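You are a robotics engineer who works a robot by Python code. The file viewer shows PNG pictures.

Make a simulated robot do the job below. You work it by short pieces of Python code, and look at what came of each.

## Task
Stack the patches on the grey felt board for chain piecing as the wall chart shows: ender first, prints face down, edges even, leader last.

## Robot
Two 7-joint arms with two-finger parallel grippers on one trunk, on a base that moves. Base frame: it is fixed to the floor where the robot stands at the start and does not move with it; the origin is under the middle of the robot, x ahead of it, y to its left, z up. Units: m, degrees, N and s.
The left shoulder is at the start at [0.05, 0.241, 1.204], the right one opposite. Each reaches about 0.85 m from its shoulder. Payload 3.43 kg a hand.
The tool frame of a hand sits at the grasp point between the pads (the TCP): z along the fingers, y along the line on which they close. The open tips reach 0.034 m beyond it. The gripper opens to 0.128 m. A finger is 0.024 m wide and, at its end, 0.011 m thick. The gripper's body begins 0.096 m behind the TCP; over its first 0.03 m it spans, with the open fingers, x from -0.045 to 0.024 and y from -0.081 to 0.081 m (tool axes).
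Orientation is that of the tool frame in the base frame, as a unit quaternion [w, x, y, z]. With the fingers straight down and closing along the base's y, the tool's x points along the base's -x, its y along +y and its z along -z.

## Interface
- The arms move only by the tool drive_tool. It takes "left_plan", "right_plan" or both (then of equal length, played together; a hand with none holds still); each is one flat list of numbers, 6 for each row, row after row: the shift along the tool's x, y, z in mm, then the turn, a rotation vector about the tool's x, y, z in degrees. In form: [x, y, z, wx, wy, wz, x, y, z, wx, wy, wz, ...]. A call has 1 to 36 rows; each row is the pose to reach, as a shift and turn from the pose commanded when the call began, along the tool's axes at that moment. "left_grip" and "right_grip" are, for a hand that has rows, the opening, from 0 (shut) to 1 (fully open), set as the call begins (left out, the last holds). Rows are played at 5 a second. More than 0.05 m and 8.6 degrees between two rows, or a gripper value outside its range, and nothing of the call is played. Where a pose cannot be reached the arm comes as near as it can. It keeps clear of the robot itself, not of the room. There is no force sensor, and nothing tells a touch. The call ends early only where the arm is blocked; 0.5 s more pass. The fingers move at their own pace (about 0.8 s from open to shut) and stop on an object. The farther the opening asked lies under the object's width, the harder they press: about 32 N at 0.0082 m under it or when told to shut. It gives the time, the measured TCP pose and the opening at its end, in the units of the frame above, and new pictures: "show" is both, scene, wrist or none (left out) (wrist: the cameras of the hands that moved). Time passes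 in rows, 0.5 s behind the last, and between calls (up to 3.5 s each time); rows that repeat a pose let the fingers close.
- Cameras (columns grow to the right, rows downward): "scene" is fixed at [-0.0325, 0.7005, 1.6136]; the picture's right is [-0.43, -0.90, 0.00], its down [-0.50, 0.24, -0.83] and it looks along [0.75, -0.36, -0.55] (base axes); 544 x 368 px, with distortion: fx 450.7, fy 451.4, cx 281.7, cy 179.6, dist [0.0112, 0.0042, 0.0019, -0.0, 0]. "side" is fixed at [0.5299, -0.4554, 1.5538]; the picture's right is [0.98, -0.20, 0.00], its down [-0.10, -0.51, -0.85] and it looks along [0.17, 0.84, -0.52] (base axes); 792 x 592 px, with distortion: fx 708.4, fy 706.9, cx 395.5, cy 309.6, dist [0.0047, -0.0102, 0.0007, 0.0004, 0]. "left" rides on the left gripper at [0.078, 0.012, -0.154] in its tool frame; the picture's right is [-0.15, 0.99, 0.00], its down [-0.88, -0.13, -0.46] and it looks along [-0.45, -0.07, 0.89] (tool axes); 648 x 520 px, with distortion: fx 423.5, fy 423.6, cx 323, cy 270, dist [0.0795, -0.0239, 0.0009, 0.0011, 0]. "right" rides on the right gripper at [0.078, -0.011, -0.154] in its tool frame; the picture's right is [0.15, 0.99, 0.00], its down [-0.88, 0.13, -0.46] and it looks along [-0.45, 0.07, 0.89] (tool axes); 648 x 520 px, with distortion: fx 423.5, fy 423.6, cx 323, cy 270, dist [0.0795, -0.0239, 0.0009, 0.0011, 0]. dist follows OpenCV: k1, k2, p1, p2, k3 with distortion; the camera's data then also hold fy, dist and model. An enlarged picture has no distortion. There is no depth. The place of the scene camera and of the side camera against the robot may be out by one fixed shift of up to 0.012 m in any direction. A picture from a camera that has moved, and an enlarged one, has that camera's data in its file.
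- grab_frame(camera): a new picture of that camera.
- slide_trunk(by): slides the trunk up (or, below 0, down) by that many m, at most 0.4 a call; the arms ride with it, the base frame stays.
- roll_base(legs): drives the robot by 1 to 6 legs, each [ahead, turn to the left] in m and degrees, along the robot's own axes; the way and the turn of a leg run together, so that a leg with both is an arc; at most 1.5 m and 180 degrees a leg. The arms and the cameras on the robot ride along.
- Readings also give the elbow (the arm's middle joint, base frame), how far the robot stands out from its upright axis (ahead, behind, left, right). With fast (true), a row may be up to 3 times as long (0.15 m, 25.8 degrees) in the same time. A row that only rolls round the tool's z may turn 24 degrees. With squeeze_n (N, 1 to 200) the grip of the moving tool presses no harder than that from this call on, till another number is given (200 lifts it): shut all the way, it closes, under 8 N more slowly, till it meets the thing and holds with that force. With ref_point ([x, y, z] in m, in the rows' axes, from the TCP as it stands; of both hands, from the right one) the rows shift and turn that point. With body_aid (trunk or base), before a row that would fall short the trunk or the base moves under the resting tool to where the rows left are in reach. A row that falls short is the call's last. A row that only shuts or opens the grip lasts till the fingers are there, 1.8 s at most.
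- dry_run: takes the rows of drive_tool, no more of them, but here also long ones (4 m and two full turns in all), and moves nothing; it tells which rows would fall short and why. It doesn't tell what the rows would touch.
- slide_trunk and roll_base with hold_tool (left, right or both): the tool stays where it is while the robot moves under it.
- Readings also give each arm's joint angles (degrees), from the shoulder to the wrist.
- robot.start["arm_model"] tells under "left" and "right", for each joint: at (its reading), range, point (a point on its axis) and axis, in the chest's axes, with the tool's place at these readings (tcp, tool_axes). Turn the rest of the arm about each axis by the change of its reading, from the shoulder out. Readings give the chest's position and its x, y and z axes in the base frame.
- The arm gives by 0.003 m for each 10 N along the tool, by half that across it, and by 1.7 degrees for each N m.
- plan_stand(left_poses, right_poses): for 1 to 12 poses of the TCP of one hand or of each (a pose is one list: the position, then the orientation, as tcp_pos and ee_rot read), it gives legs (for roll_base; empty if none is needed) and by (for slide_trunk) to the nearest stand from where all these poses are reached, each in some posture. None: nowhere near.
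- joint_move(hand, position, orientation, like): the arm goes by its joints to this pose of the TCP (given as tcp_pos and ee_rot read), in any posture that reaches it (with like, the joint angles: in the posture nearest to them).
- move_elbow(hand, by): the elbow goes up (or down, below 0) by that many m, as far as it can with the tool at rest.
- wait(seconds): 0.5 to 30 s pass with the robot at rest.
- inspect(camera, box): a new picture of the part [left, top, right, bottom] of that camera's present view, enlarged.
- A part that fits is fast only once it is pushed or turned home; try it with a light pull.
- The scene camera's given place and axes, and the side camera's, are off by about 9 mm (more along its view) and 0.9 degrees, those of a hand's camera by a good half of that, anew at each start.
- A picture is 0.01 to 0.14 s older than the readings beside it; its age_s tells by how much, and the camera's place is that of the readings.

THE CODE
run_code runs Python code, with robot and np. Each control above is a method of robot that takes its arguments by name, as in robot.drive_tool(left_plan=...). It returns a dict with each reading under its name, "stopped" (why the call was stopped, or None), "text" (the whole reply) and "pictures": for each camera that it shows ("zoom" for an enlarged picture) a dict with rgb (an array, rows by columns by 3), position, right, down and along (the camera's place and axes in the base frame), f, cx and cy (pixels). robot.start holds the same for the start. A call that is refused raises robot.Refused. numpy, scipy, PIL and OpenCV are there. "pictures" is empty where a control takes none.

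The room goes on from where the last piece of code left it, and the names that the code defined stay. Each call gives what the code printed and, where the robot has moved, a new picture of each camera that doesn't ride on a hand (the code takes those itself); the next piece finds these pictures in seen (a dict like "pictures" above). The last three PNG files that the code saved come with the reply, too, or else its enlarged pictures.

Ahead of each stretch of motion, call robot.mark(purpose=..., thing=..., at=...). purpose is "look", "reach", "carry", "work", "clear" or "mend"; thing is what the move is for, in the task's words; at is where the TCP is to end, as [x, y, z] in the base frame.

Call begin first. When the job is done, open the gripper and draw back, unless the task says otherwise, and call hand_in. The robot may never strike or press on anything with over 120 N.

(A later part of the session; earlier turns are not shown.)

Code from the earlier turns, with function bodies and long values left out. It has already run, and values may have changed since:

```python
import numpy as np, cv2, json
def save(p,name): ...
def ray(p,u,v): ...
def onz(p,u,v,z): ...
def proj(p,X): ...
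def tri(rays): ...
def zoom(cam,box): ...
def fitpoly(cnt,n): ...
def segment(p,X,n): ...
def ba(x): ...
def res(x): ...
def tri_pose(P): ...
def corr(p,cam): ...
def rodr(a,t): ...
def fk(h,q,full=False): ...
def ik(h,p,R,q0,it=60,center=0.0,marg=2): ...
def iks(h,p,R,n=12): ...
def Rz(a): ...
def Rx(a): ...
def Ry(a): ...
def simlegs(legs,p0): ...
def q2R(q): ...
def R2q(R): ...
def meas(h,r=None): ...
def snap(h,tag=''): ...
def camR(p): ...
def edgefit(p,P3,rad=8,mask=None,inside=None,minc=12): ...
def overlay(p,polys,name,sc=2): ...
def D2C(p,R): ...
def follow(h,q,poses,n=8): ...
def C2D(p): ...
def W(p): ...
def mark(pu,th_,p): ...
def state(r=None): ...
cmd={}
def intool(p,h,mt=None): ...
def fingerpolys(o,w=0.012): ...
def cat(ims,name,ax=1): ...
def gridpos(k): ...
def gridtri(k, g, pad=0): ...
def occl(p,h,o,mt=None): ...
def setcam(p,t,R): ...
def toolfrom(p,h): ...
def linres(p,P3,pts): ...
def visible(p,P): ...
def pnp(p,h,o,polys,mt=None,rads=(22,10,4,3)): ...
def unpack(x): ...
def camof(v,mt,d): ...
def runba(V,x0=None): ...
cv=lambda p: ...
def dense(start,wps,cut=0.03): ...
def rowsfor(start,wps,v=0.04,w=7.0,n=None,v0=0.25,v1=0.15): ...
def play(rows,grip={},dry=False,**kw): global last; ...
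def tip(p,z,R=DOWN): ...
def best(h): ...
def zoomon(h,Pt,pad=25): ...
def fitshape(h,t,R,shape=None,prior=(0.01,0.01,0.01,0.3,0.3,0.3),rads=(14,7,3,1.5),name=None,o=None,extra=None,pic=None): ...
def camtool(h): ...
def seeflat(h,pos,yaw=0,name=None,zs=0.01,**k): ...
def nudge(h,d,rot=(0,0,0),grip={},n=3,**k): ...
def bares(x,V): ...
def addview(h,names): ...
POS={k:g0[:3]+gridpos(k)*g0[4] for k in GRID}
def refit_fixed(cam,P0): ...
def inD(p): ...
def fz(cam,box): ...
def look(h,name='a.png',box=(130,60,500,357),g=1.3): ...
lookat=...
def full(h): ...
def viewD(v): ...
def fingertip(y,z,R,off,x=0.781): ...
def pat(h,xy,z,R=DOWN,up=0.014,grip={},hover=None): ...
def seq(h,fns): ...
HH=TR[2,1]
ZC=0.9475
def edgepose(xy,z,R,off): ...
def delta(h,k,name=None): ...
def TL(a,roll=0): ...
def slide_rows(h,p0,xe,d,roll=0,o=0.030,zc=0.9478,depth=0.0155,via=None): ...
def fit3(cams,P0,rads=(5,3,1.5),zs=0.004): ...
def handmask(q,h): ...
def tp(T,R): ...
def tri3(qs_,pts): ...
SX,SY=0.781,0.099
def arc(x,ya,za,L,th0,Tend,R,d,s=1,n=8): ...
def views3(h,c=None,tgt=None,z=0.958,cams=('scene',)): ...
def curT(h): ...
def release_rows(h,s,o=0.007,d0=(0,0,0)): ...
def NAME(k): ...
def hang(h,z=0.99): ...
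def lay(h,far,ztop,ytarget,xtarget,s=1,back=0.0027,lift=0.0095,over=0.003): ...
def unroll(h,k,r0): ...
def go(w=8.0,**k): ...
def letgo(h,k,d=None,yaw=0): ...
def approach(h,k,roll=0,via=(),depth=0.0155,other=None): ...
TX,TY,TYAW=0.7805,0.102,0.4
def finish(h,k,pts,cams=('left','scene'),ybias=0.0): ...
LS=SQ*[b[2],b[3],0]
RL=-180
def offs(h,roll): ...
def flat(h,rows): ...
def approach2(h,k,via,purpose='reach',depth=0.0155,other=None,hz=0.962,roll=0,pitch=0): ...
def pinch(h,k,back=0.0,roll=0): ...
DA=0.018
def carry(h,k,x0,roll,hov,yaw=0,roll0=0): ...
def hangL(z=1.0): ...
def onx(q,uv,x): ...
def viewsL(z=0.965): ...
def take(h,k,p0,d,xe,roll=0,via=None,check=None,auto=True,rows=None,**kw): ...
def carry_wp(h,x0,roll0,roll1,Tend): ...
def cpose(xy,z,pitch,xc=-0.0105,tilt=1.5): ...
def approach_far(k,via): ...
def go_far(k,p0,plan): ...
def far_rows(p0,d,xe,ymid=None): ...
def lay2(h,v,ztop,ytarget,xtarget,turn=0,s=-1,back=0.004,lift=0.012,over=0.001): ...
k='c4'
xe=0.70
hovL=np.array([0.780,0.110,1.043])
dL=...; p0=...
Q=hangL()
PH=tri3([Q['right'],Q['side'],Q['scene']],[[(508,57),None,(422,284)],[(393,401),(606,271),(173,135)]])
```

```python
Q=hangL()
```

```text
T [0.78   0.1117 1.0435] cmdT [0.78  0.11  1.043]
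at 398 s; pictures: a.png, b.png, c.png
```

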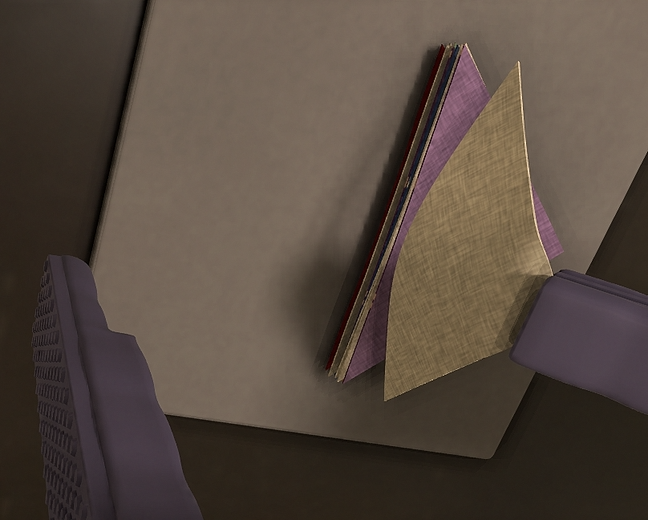

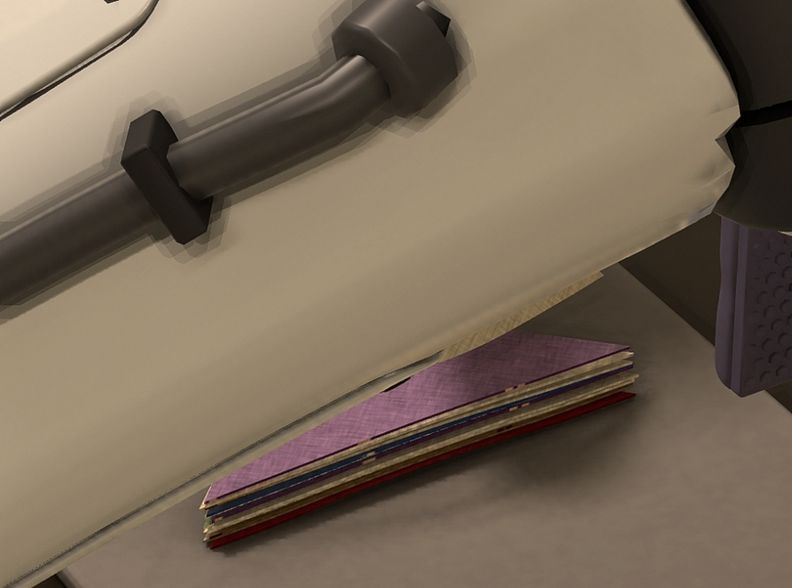

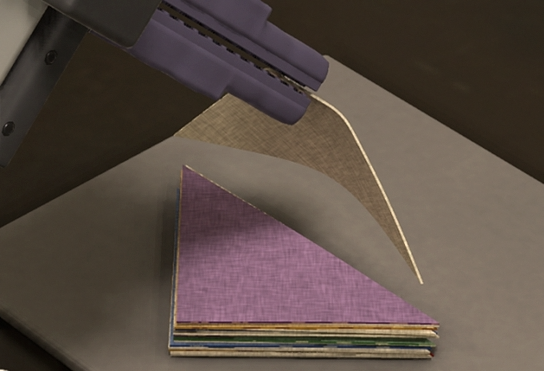

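```python
PH=tri3([Q['right'],Q['side'],Q['scene']],[[(519,61),None,(422,284)],[(385,402),(603,275),(173,135)]])
print(PH.mean(0)-curT('left'), np.linalg.norm(PH[0]-PH[1]))
if abs(PH[0,2]-PH[1,2])<0.002:
    lay('left',(PH[0]+PH[1])/2,0.9712,0.101,0.781,s=-1,back=0.0045,lift=0.012,over=0.001); Q=viewsL()
```

```text
[0.7209 0.1063 0.9893] [0.7 0.7]
[0.8395 0.1092 0.9893] [1.5 1.1 0.6]
[ 0.00021633 -0.0022459  -0.05367454] 0.11870017833230666
L 0.0537 th 87.6 dx 0.0002
left D[0.7814 0.1736 1.0075] open 0.0018 q[108.5, 56.6, -116.2, 110.6, -47.0, 44.1, 34.4] err[ 0.6 -0.6  0.3] [-0.19  0.21 -0.06]
right D[ 0.7901 -0.0467  1.0941] open 0.0296 q[127.3, 25.0, -115.1, 92.9, 123.4, -82.1, 54.8] err[ 0.1 -1.7  0.1] [0.25 0.07 0.26]
t 400.7 chest [0.2917, 0.1957, 1.1922] stopped None
at 401 s; pictures: scene, side, a.png, b.png, c.png
```

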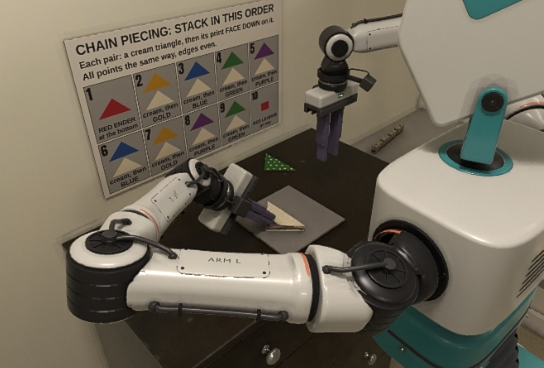

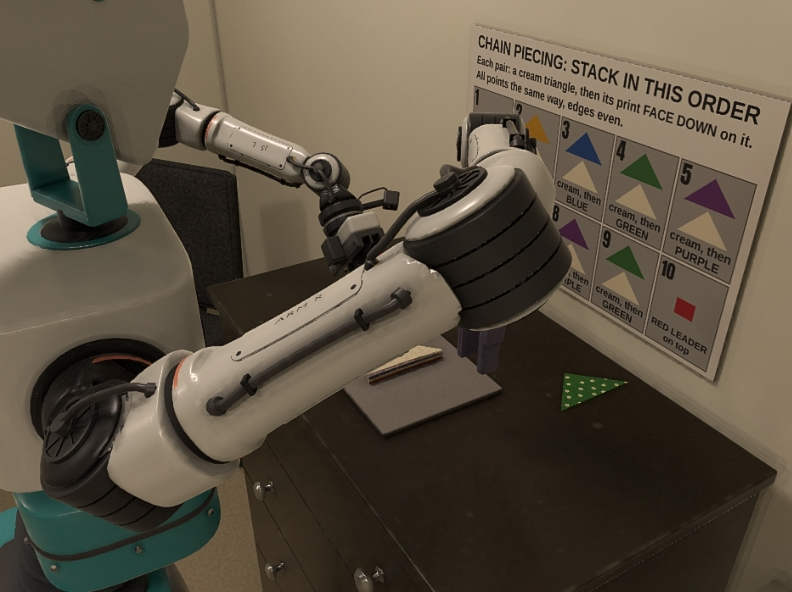

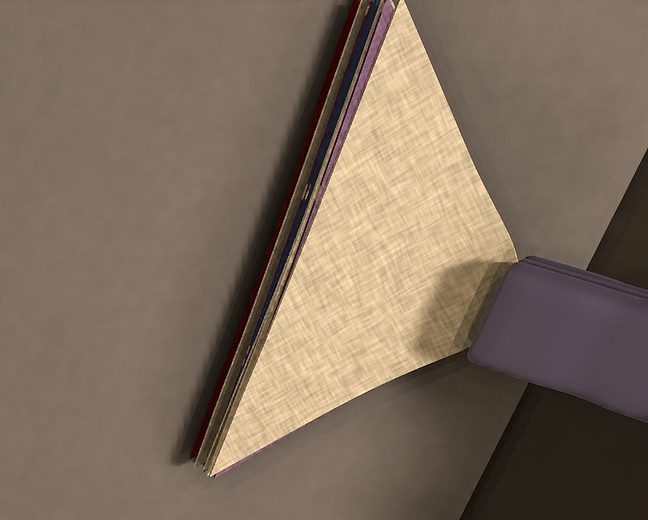

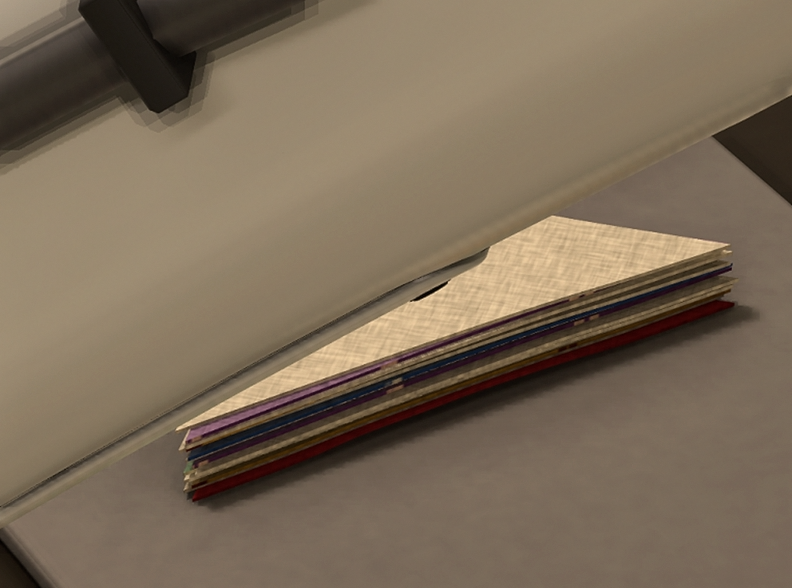

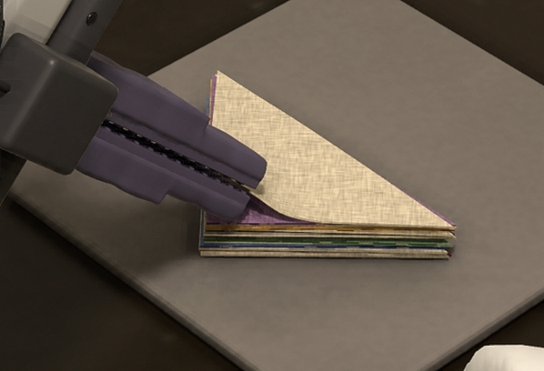

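```python
P=tri3([Q['right'],Q['side'],Q['scene']],[[None,(176,430),(448,226)],[(213,476),(729,244),(218,70)]])
nudge('left',[-0.0011,-0.0007,0],(0,0,1.4),n=2); Q=viewsL()
```

```text
[0.7181 0.1032 0.9714] [0.3 0.3]
[0.8421 0.0997 0.972 ] [1.3 0.8 0.6]
at 401 s; pictures: scene, side, a.png, b.png, c.png
```

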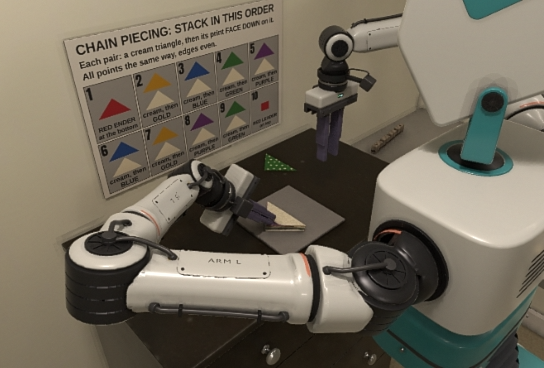

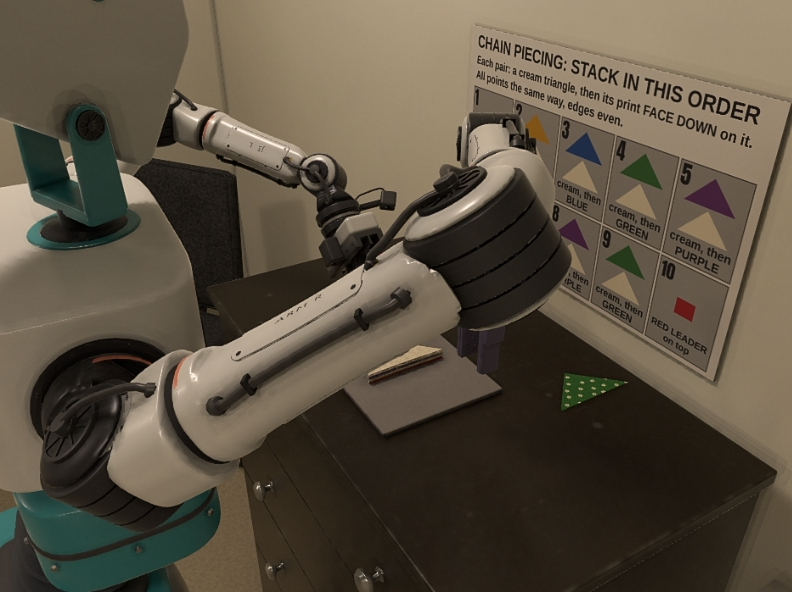

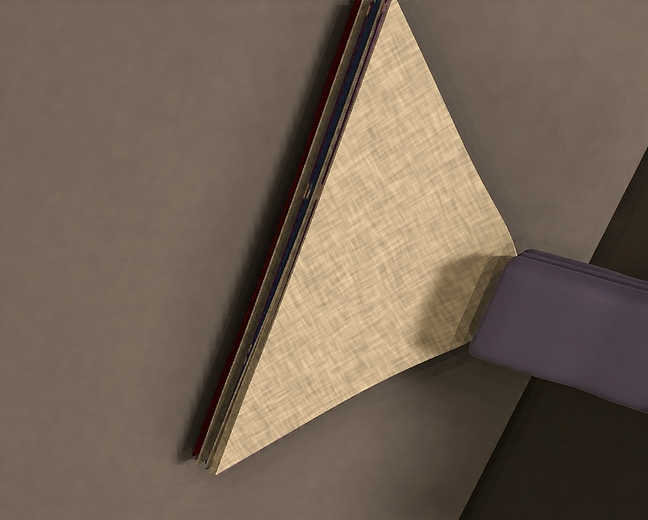

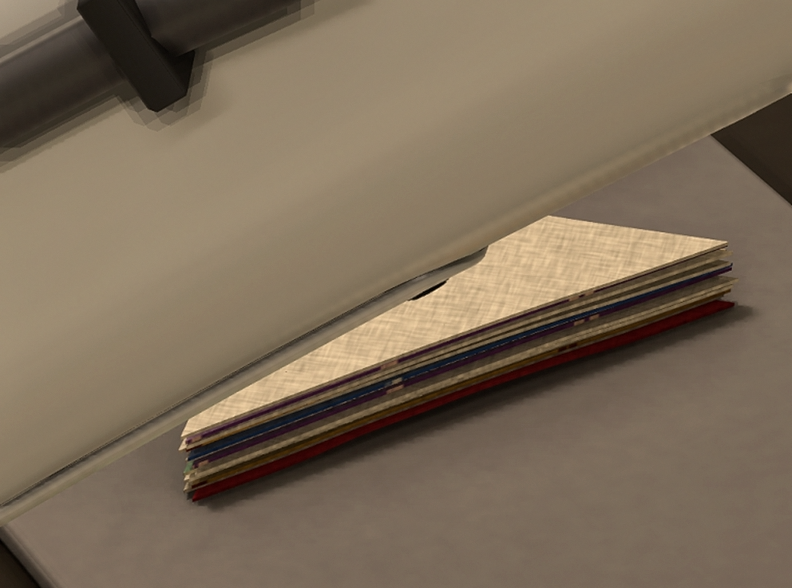

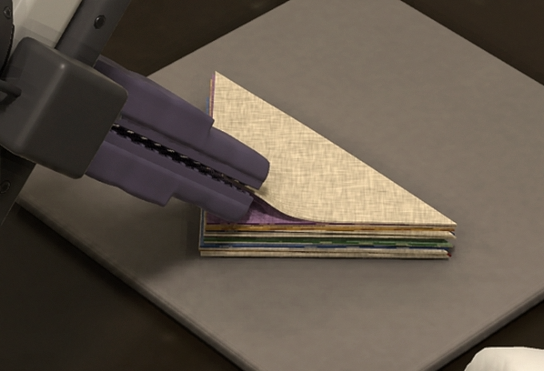

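```python
P=tri3([Q['right'],Q['side'],Q['scene']],[[None,(180,435),(456,224)],[(216,475),(728,241),(216,71)]])
letgo('left',k); Q=viewsL(); print(curT('left')); print(LS, ZC)
```

```text
[0.7171 0.1005 0.9718] [0.1 0.1]
[0.8425 0.1004 0.9719] [1.4 0.9 0.8]
left D[0.7783 0.1975 1.0264] open 0.0074 q[111.2, 61.4, -115.7, 111.9, -47.0, 47.8, 35.0] err[-0.8 -1.1  1.2] [-0.28  0.17 -0.06]
right D[ 0.7898 -0.0465  1.0942] open 0.0296 q[127.3, 25.1, -115.1, 92.9, 123.4, -82.1, 54.8] err[-0.2 -1.5  0.2] [ 0.34 -0.06  0.26]
t 403.2 chest [0.2914, 0.1957, 1.1922] stopped None
[0.77968367 0.17454938 1.00114425]
[[-0.02230505 -0.01711714  0.        ]
 [ 0.02230505 -0.01711714  0.        ]
 [ 0.02230505  0.01711714  0.        ]
 [-0.02230505  0.01711714  0.        ]] 0.9475
at 403 s; pictures: scene, side, a.png, b.png, c.png
```

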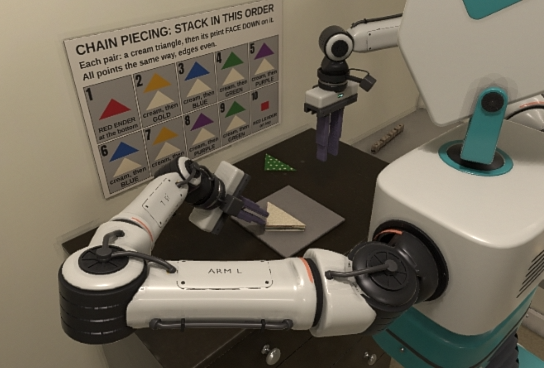

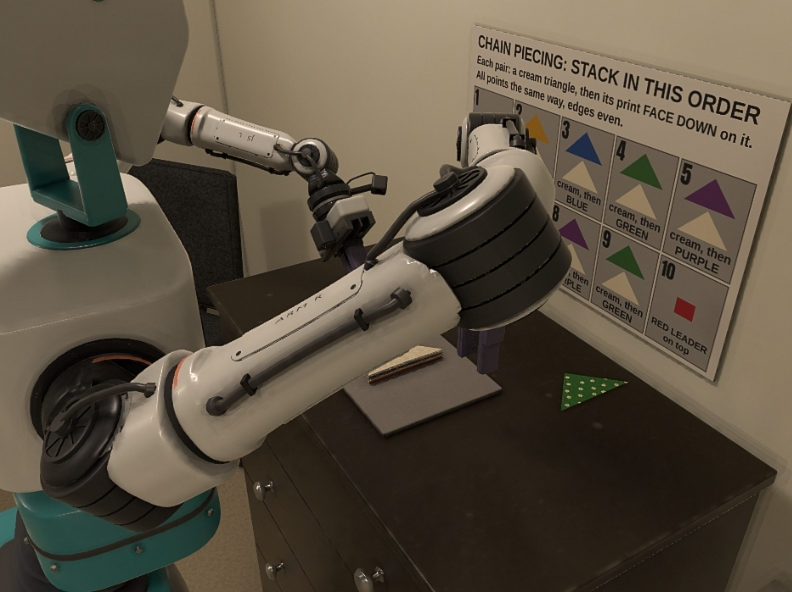

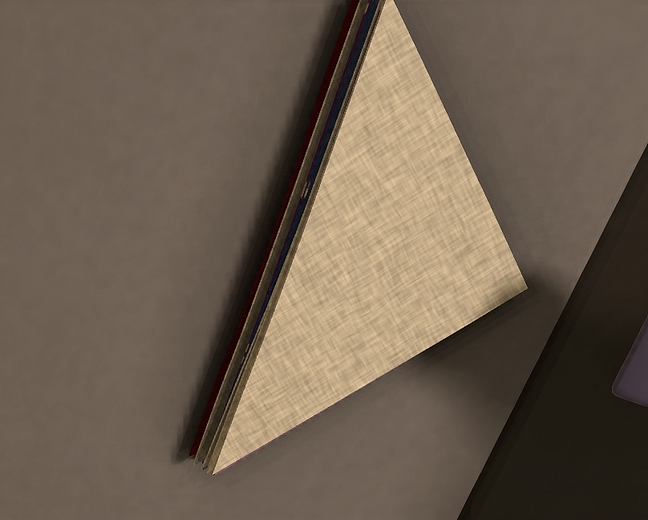

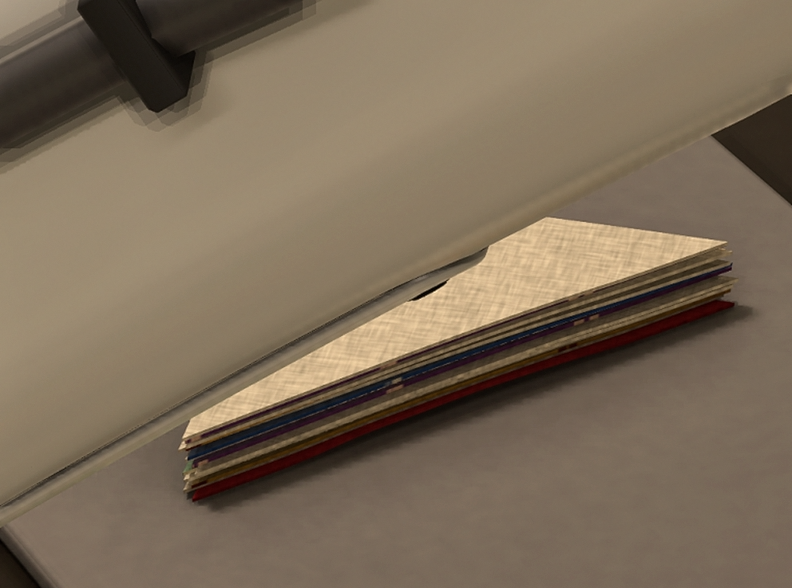

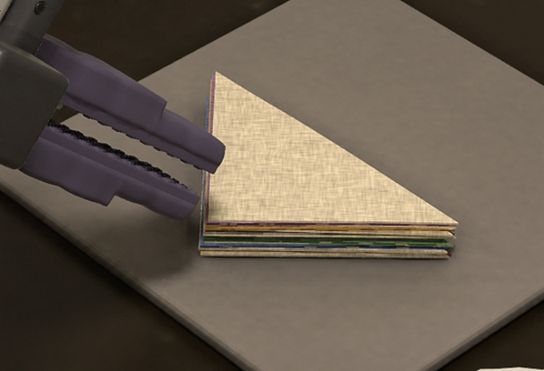

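```python
k='greenF'; xe=0.81; ztop=0.9722; hov=np.array([0.780,0.112,ztop+0.068])
p0=np.array([POS[k][0],POS[k][1]-HH+0.0155]); off=offs('right',0); R=TL(-1.5,0)
via=[tp([0.90,-0.065,1.03],TL(-1,0))]
r1=rowsfor(cmd['right'],via+[edgepose(p0,0.985,R,off),edgepose(p0,0.962,R,off)],0.04,8.0)
sv=cmd['right']; cmd['right']=r1[-1][:2]
A,Cq=slide_rows('right',p0,xe,np.array([0,0.0,0.001]),0,via=[[0.825,-0.225]])
r3=rowsfor(Cq[-1],carry_wp('right',xe,0,-180,hov)); cmd['right']=sv
t=play({'right':r1+A+Cq+r3},dry=True)
if 'short' not in t:
    p0,dR=approach2('right',k,via,other={'left':[tp([0.815,0.26,1.035],TL(-25,RL))]}); print(dR)
```

```text
77 rows: every row is in reach
9 rows: every row is in reach
left D[0.8146 0.274  1.0659] open 0.0074 q[123.1, 55.2, -118.3, 99.6, -52.7, 70.7, 38.7] err[-0.4 -0.4  0.1] [0.09 0.33 0.19]
right D[ 0.9784 -0.0735  0.9975] open 0.0296 q[97.6, -3.9, -115.9, 16.8, 115.9, -90.5, 15.8] err[ 0.5 -0.3  1.1] [0.01 0.14 0.15]
t 405.3 chest [0.2922, 0.1959, 1.1925] stopped None
 in tool [-0.5 32.6 46.8] D [ 0.9787 -0.0429  0.949 ] yaw 0.07 [38, 15, 40] 0.05 | tool-cmd [ 0.5 -0.9  0.4] [-0.24  0.2   0.12]
 cmd = real + [0.5 1.6 0.5]
[0.00051549 0.00163347 0.00046697]
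at 405 s; pictures: scene, side, a.png
```

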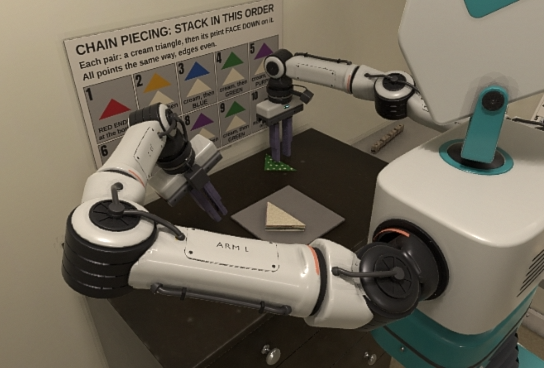

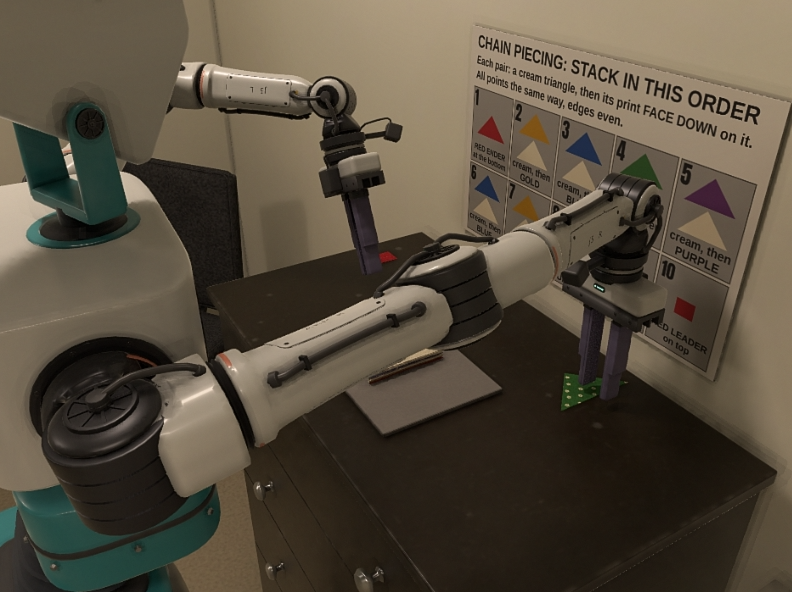

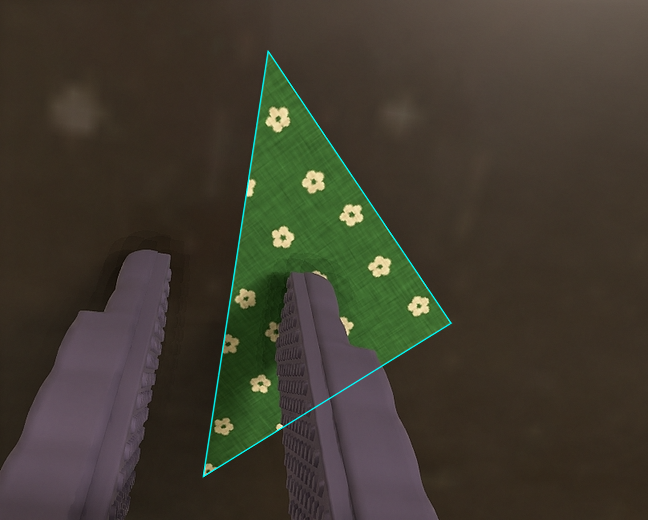

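```python
dR[2]=0.0006; dR[1]=0.0012
take('right',k,p0,dR,xe,via=[[0.825,-0.225]],check=carry_wp('right',xe,0,-180,hov))
```

```text
68 rows: every row is in reach
 in tool [ 1.  26.5 46.3] D [ 0.8118 -0.2742  0.9489] yaw 0.01 [32, 15, 40] 0.2 | tool-cmd [ 2.2 -1.3  0.4] [ 0.17 -0.33 -0.07]
overhang 0.0113
left D[0.8144 0.2742 1.0662] open 0.0074 q[123.2, 55.2, -118.2, 99.6, -52.7, 70.8, 38.7] err[-0.6 -0.2  0.4] [-0.04  0.24  0.21]
right D[ 0.8126 -0.3169  0.9756] open 0.0017 q[95.3, 62.6, -109.9, 60.2, 144.8, -86.6, -13.2] err[ 2.1 -0.1  0.2] [0.26 0.21 0.11]
t 415.3 chest [0.2908, 0.1959, 1.1913] stopped None
at 415 s; pictures: scene, side, a.png, b.png
```

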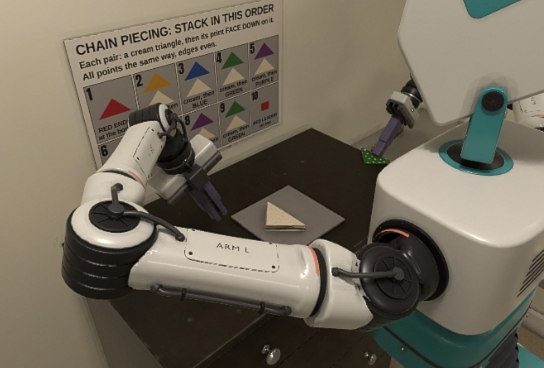

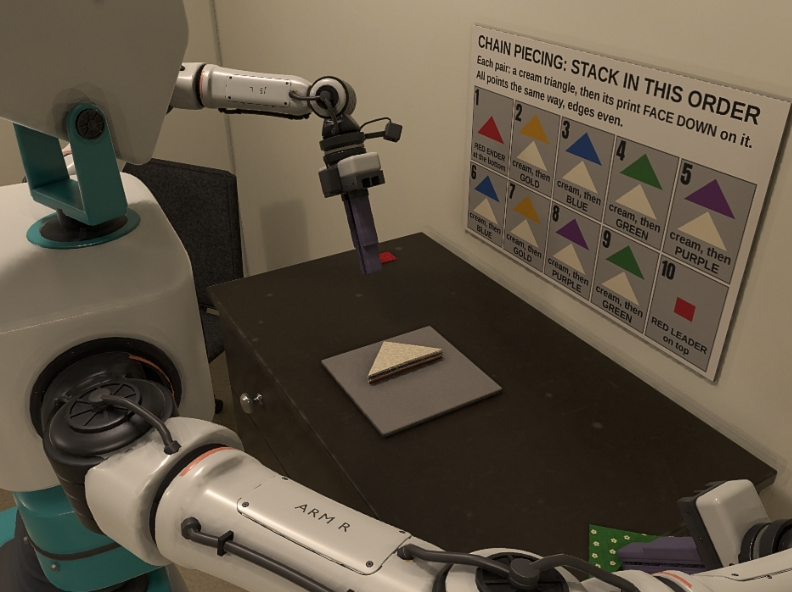

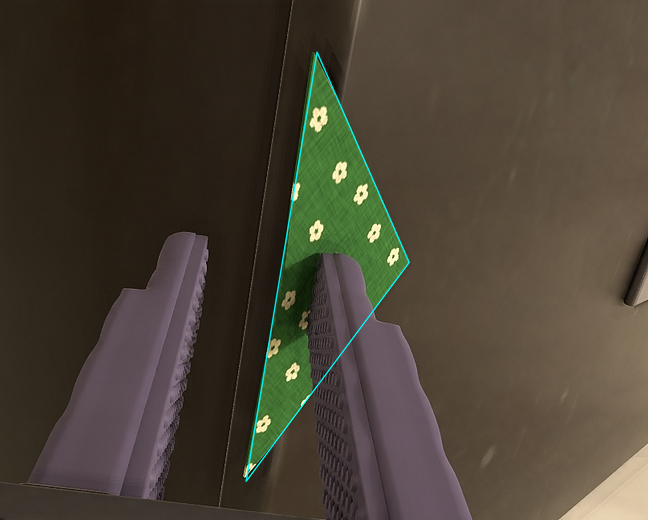

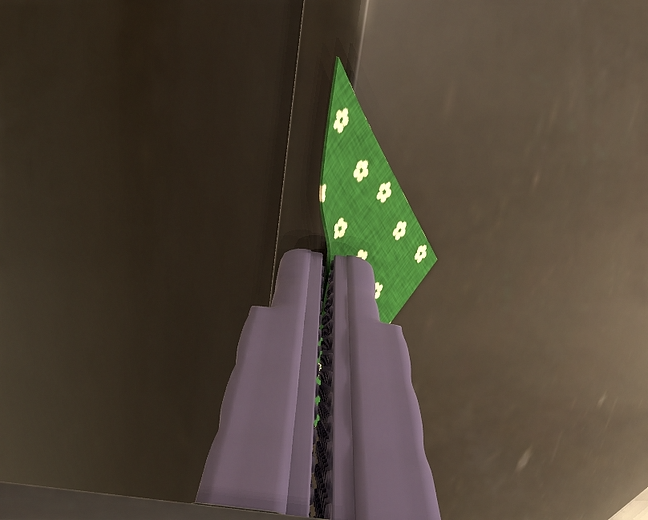

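```python
def views4(z=0.970):
    c=np.array([SX,SY+0.028,z]); Q={}
    for cam,n in zip(('left','side','scene'),('a.png','b.png','c.png')): Q[cam]=lookat(cam,c,n,r=0.08 if cam=='left' else 0.075 if cam!='side' else 0.065,g=1.0)
    return Q
Q=views4(); QREF=Q
```

```text
at 415 s; pictures: a.png, b.png, c.png
```

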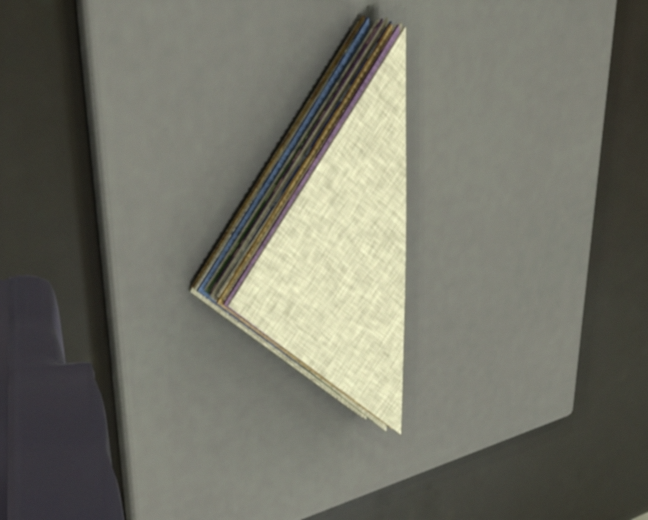

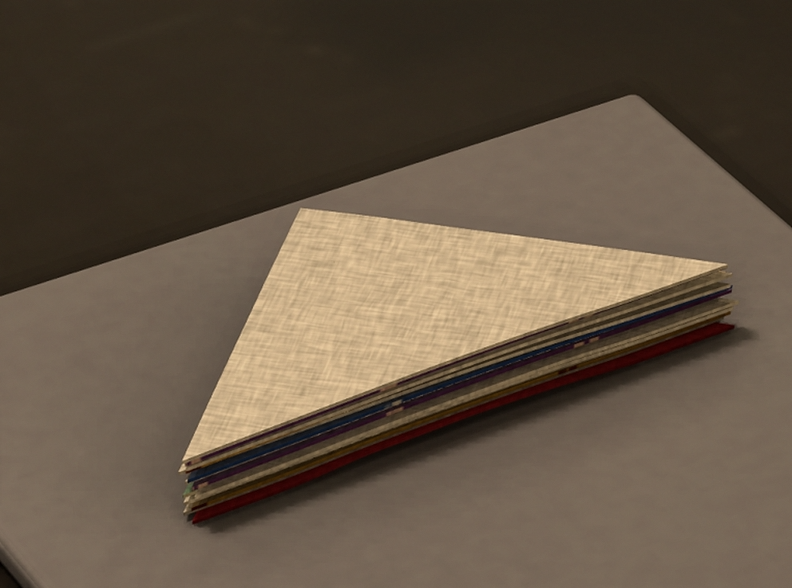

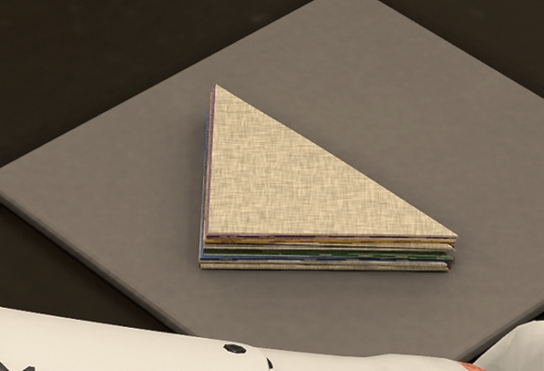

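```python
print('left+scene'); PL=tri3([Q['left'],Q['scene']],[[(401,434),(459,236)],[(405,27),(216,84)],[(229,304),(209,233)]])
print('side+scene'); PS=tri3([Q['side'],Q['scene']],[[(182,459),(459,236)],[(728,264),(216,84)],[(301,208),(209,233)]])
print(TX,TY,TYAW)
carry('right',k,xe,-180,hov,yaw=0.3); Q=hang('right',z=1.0)
```

```text
left+scene
[0.7161 0.1004 0.9718] [0.7 0.7]
[0.8405 0.1022 0.9722] [0.9 0.9]
[0.7778 0.163  0.972 ] [0.7 0.7]
side+scene
[0.7168 0.0995 0.972 ] [0.4 0.4]
[0.8415 0.1008 0.972 ] [0.2 0.2]
[0.7785 0.162  0.972 ] [0.3 0.3]
0.7805 0.102 0.4
29 rows: every row is in reach
left D[0.8145 0.2739 1.0663] open 0.0074 q[122.9, 55.3, -118.3, 99.7, -52.9, 70.4, 38.6] err[-0.5 -0.5  0.5] [-0.04  0.24  0.21]
right D[0.7796 0.087  1.0644] open 0.0017 q[89.4, 36.5, -82.9, 102.6, 113.7, -57.0, -123.0] err[-0.6 -1.   0.2] [ 0.25 -0.07  0.2 ]
t 421.6 chest [0.2911, 0.1961, 1.1962] stopped None
T [0.7801 0.1119 1.0398] cmdT [0.78   0.112  1.0402]
at 422 s; pictures: scene, side, a.png, b.png, c.png
```

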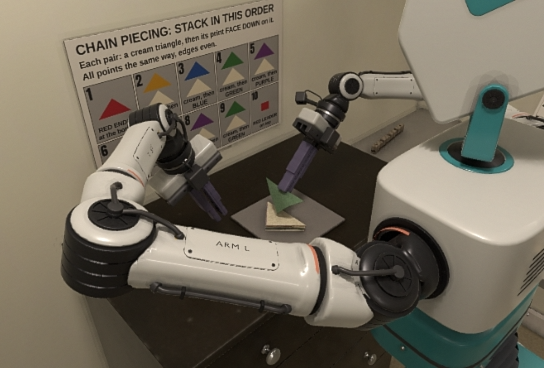

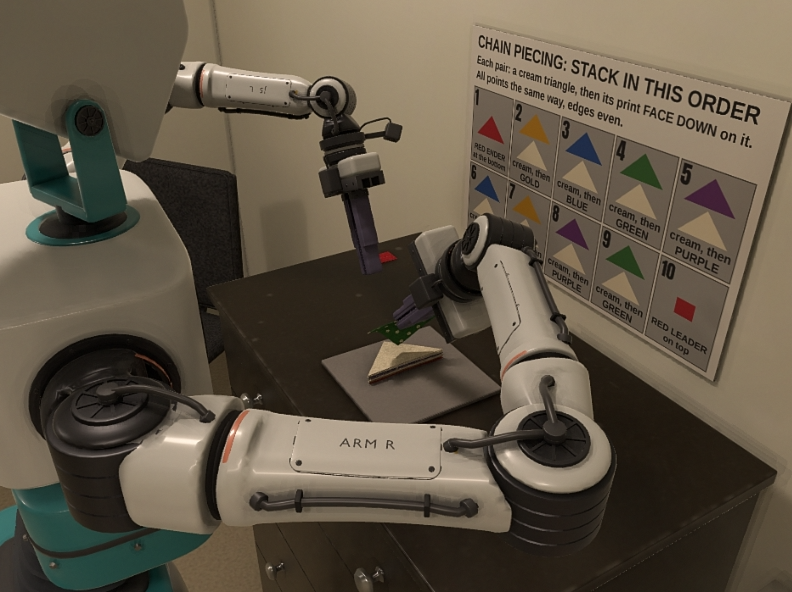

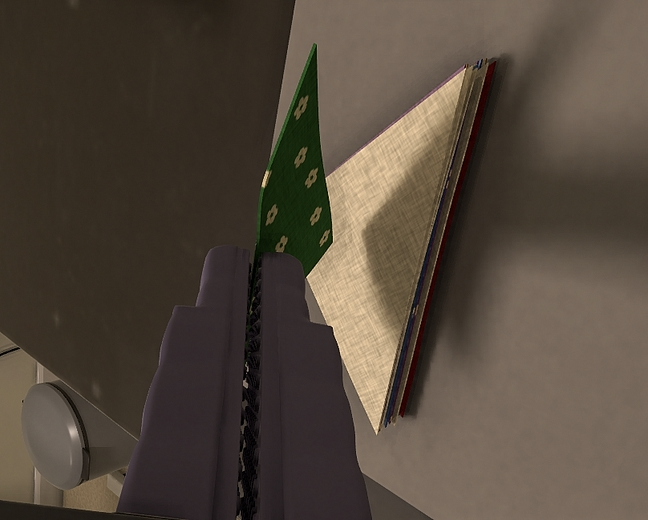

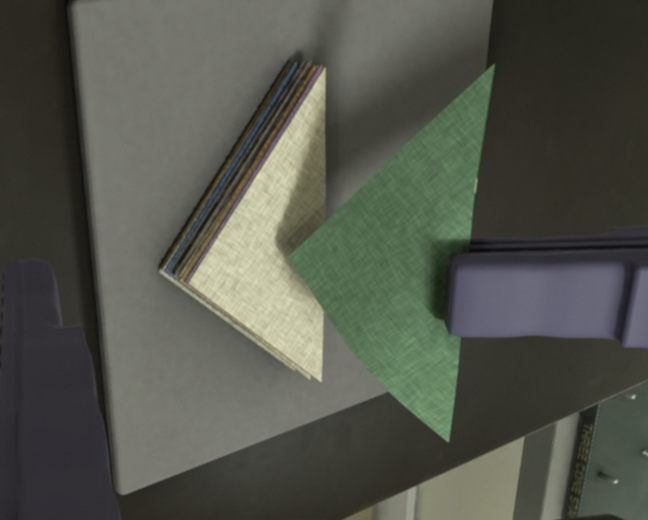

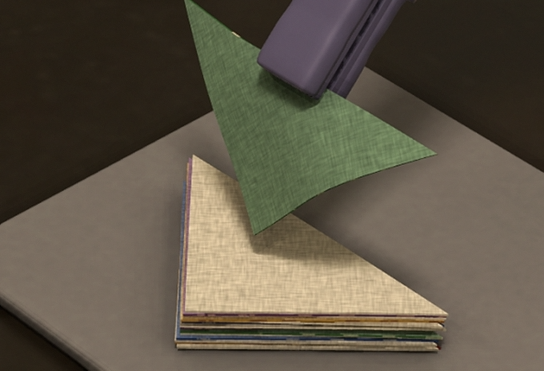

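```python
PH=tri3([Q['right'],Q['left'],Q['scene']],[[(333,241),(289,258),(254,235)],[None,(449,442),(437,153)],[(316,43),(495,64),None]])
print(PH[0]-curT('right'))
```

```text
[0.7808 0.1292 0.9849] [0.7 0.3 0.8]
[0.7204 0.105  1.0388] [0.6 0.6]
[0.8444 0.104  1.0395] [0.3 0.3]
[ 0.00084531  0.01721068 -0.05530606]
at 422 s; pictures: none, as the robot has not moved
```

```python
lay('right',PH[0],ztop,0.1635,0.7785,back=0.0042,lift=0.0115,over=0.005); Q=views4()
```

```text
L 0.0579 th 72.7 dx 0.0008
left D[0.8145 0.2741 1.0661] open 0.0074 q[123.1, 55.2, -118.2, 99.6, -52.7, 70.7, 38.7] err[-0.5 -0.3  0.3] [-0.04  0.24  0.21]
right D[0.7782 0.0863 1.0072] open 0.0017 q[84.0, 37.2, -85.8, 103.5, 109.8, -52.4, -125.5] err[ 0.4  0.6 -0.5] [ 0.26 -0.03  0.1 ]
t 424.4 chest [0.2906, 0.1951, 1.1939] stopped None
at 424 s; pictures: scene, side, a.png, b.png, c.png
```

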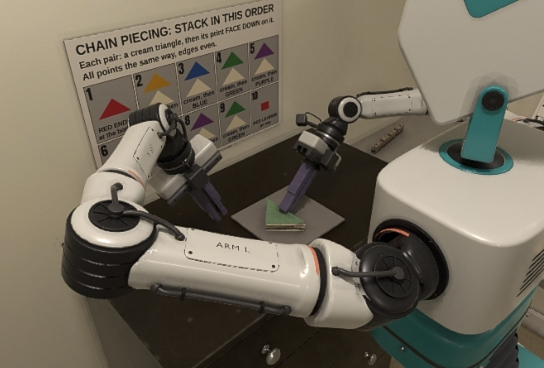

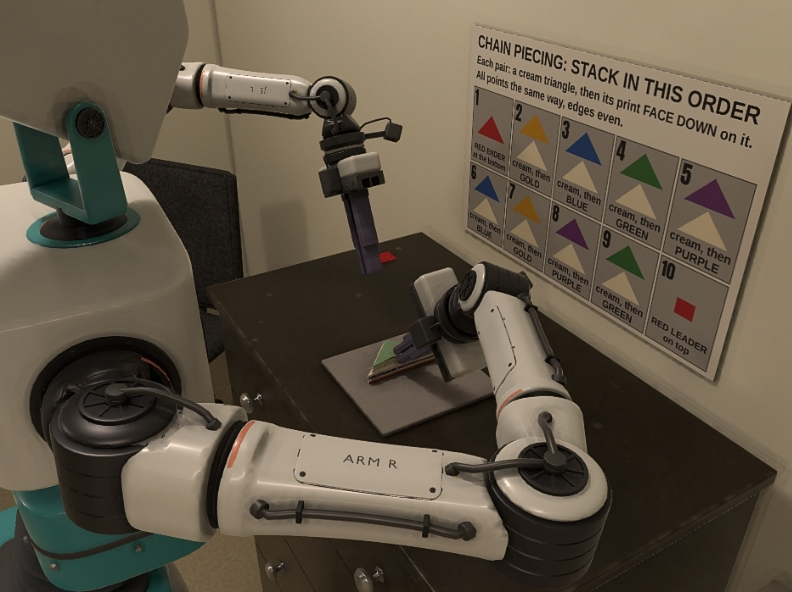

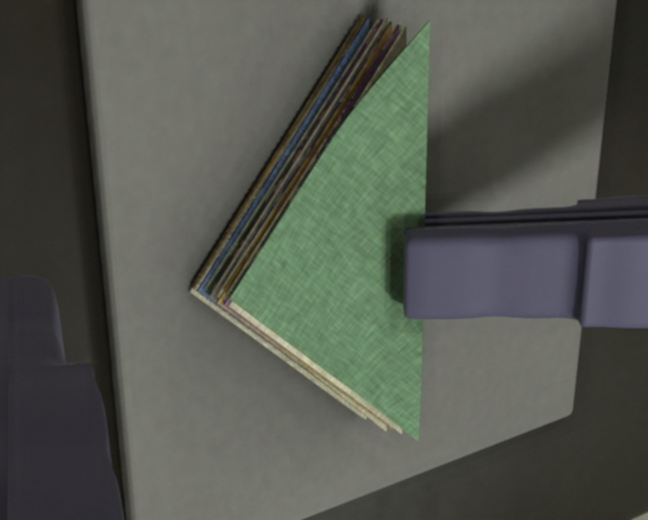

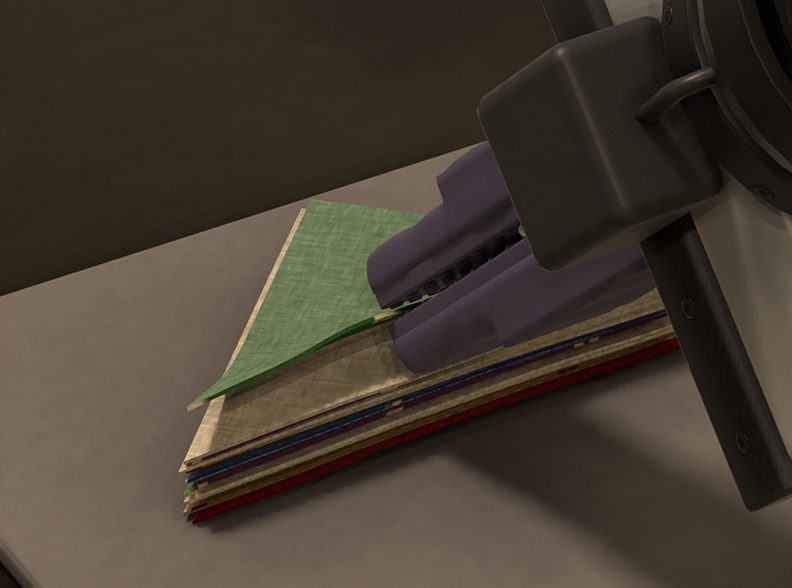

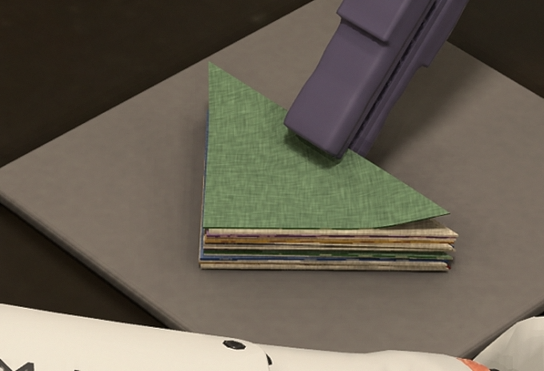

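```python
P=tri3([Q['left'],Q['scene']],[[(418,441),(450,213)],[(430,21),(210,62)],[(231,300),(204,227)]])
P2=tri3([Q['side'],Q['scene']],[[(188,408),(450,213)],[(311,199),(204,227)]])
```

```text
[0.7186 0.1029 0.982 ] [0.7 0.7]
[0.8425 0.1031 0.982 ] [0.7 0.7]
[0.7797 0.1636 0.9739] [0.6 0.6]
[0.7196 0.1015 0.9817] [0.2 0.2]
[0.7809 0.1621 0.9733] [0.3 0.3]
at 424 s; pictures: none, as the robot has not moved
```

```python
letgo('right',k,np.array([-0.0013,0,0]),0.3); Q=views4(); print(curT('right'))
```

```text
left D[0.8145 0.2741 1.0663] open 0.0074 q[123.3, 55.2, -118.1, 99.5, -52.5, 71.1, 38.7] err[-0.5 -0.3  0.5] [-0.04  0.24  0.21]
right D[0.7768 0.0596 1.0271] open 0.0078 q[86.5, 41.1, -85.1, 104.4, 114.2, -55.2, -128.5] err[ 0.2 -1.2  1.4] [ 0.12 -0.23  0.33]
t 427.1 chest [0.2906, 0.1953, 1.1901] stopped None
[0.77635469 0.08475004 1.00164425]
at 427 s; pictures: scene, side, a.png, b.png, c.png
```

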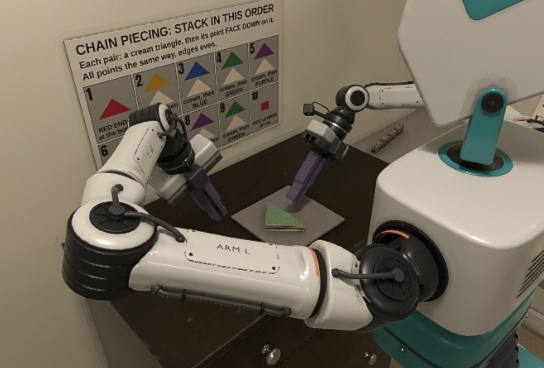

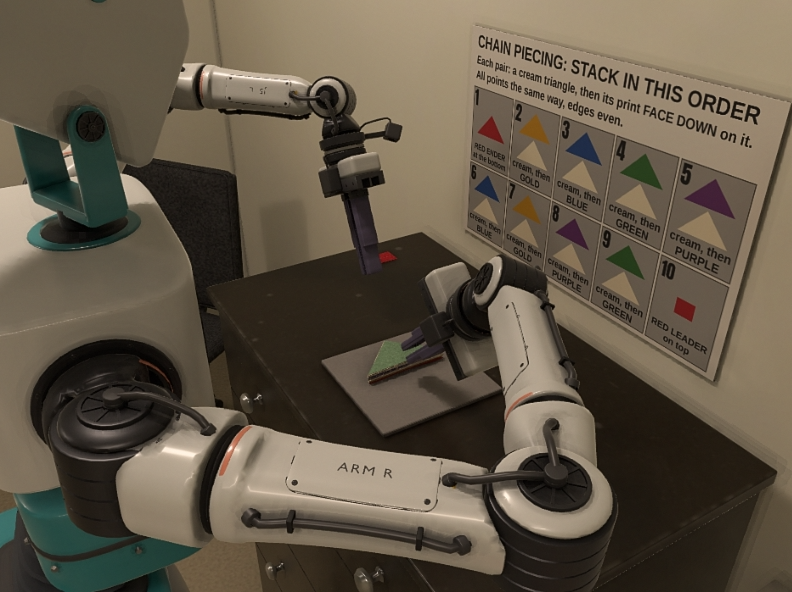

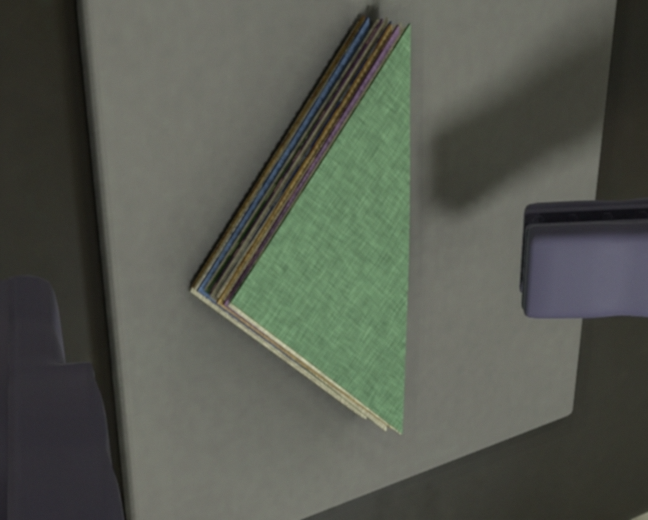

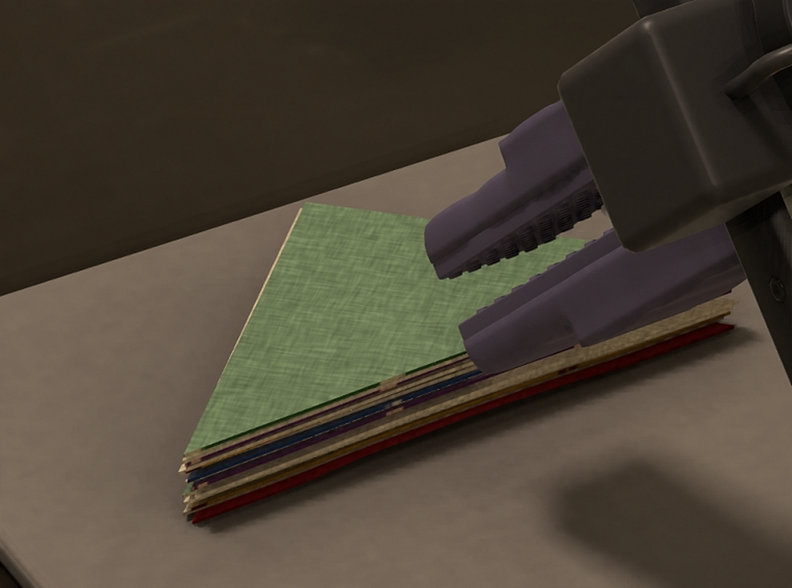

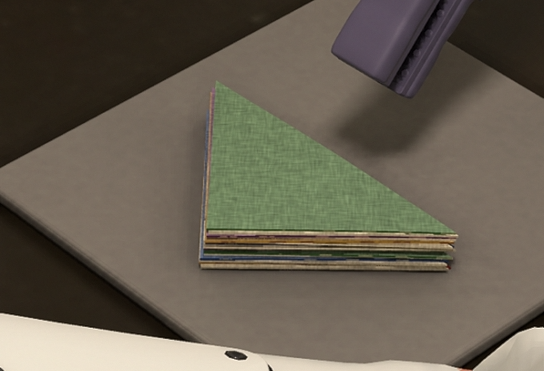

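```python
k='lead'; POS['lead']=np.array([0.933,0.443,0.94825]); LH=0.0171; DL=0.013; xe=0.85
p0=np.array([POS[k][0],POS[k][1]+LH-DL]); off=offs('left',RL); R=TL(1.5,RL)
hovL=np.array([0.780,0.125,1.015])
wl=[tp([0.90,0.40,1.015],TL(-6,RL)),edgepose(p0,0.985,R,off),edgepose(p0,0.962,R,off)]
wr=[tp([0.785,0.04,1.03],TL(38,-180)),tp([0.80,-0.04,1.05],TL(25,-180))]
r1=rowsfor(cmd['left'],wl,0.04,8.0)
print('camera x max',max((p+R_@[0.103,0.012,-0.14])[0] for p,R_ in r1).round(3))
sv=cmd['left']; cmd['left']=r1[-1][:2]
A,Cq=slide_rows('left',p0,xe,np.array([0,0.001,0.0007]),RL,via=[[0.865,0.462]])
r3=rowsfor(Cq[-1],carry_wp('left',xe,RL,RL,hovL)); cmd['left']=sv
t=play({'left':r1+A+Cq+r3},dry=True); t2=go(dry=True,left=wl,right=wr)
if 'short' not in t+t2:
    mark('reach',NAME(k),edgepose(p0,ZC,R,off)[0]); go(left=wl,right=wr,grip={'left':0.030,'right':0.05},sq=200); state()
    X,yaw,p,Rt=seeflat('left',POS[k],name='a.png',shape=LS,zs=0.001)
    lookat('scene',POS[k],'b.png',r=0.06); look('left','c.png')
```

```text
camera x max 1.036
51 rows: every row is in reach
10 rows: every row is in reach
left D[0.9326 0.4628 0.9957] open 0.0304 q[110.4, 42.9, -123.0, 60.2, -68.9, 82.1, 14.5] err[-0.4  1.6 -0.7] [-0.22  0.01 -0.09]
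right D[ 0.8004 -0.0556  1.081 ] open 0.0499 q[99.0, 44.2, -84.0, 96.6, 114.0, -81.8, -129.2] err[ 0.4 -1.2  0.2] [ 0.17 -0.15  0.23]
t 429.6 chest [0.2917, 0.196, 1.193] stopped None
 in tool [ 0.9 19.6 47. ] D [0.9322 0.4451 0.9466] yaw 0.33 [24, 40, 40, 10] 0.06 | tool-cmd [-1.7  2.4 -2.3] [-0.19  0.02  0.08]
at 430 s; pictures: scene, side, a.png, b.png, c.png
```

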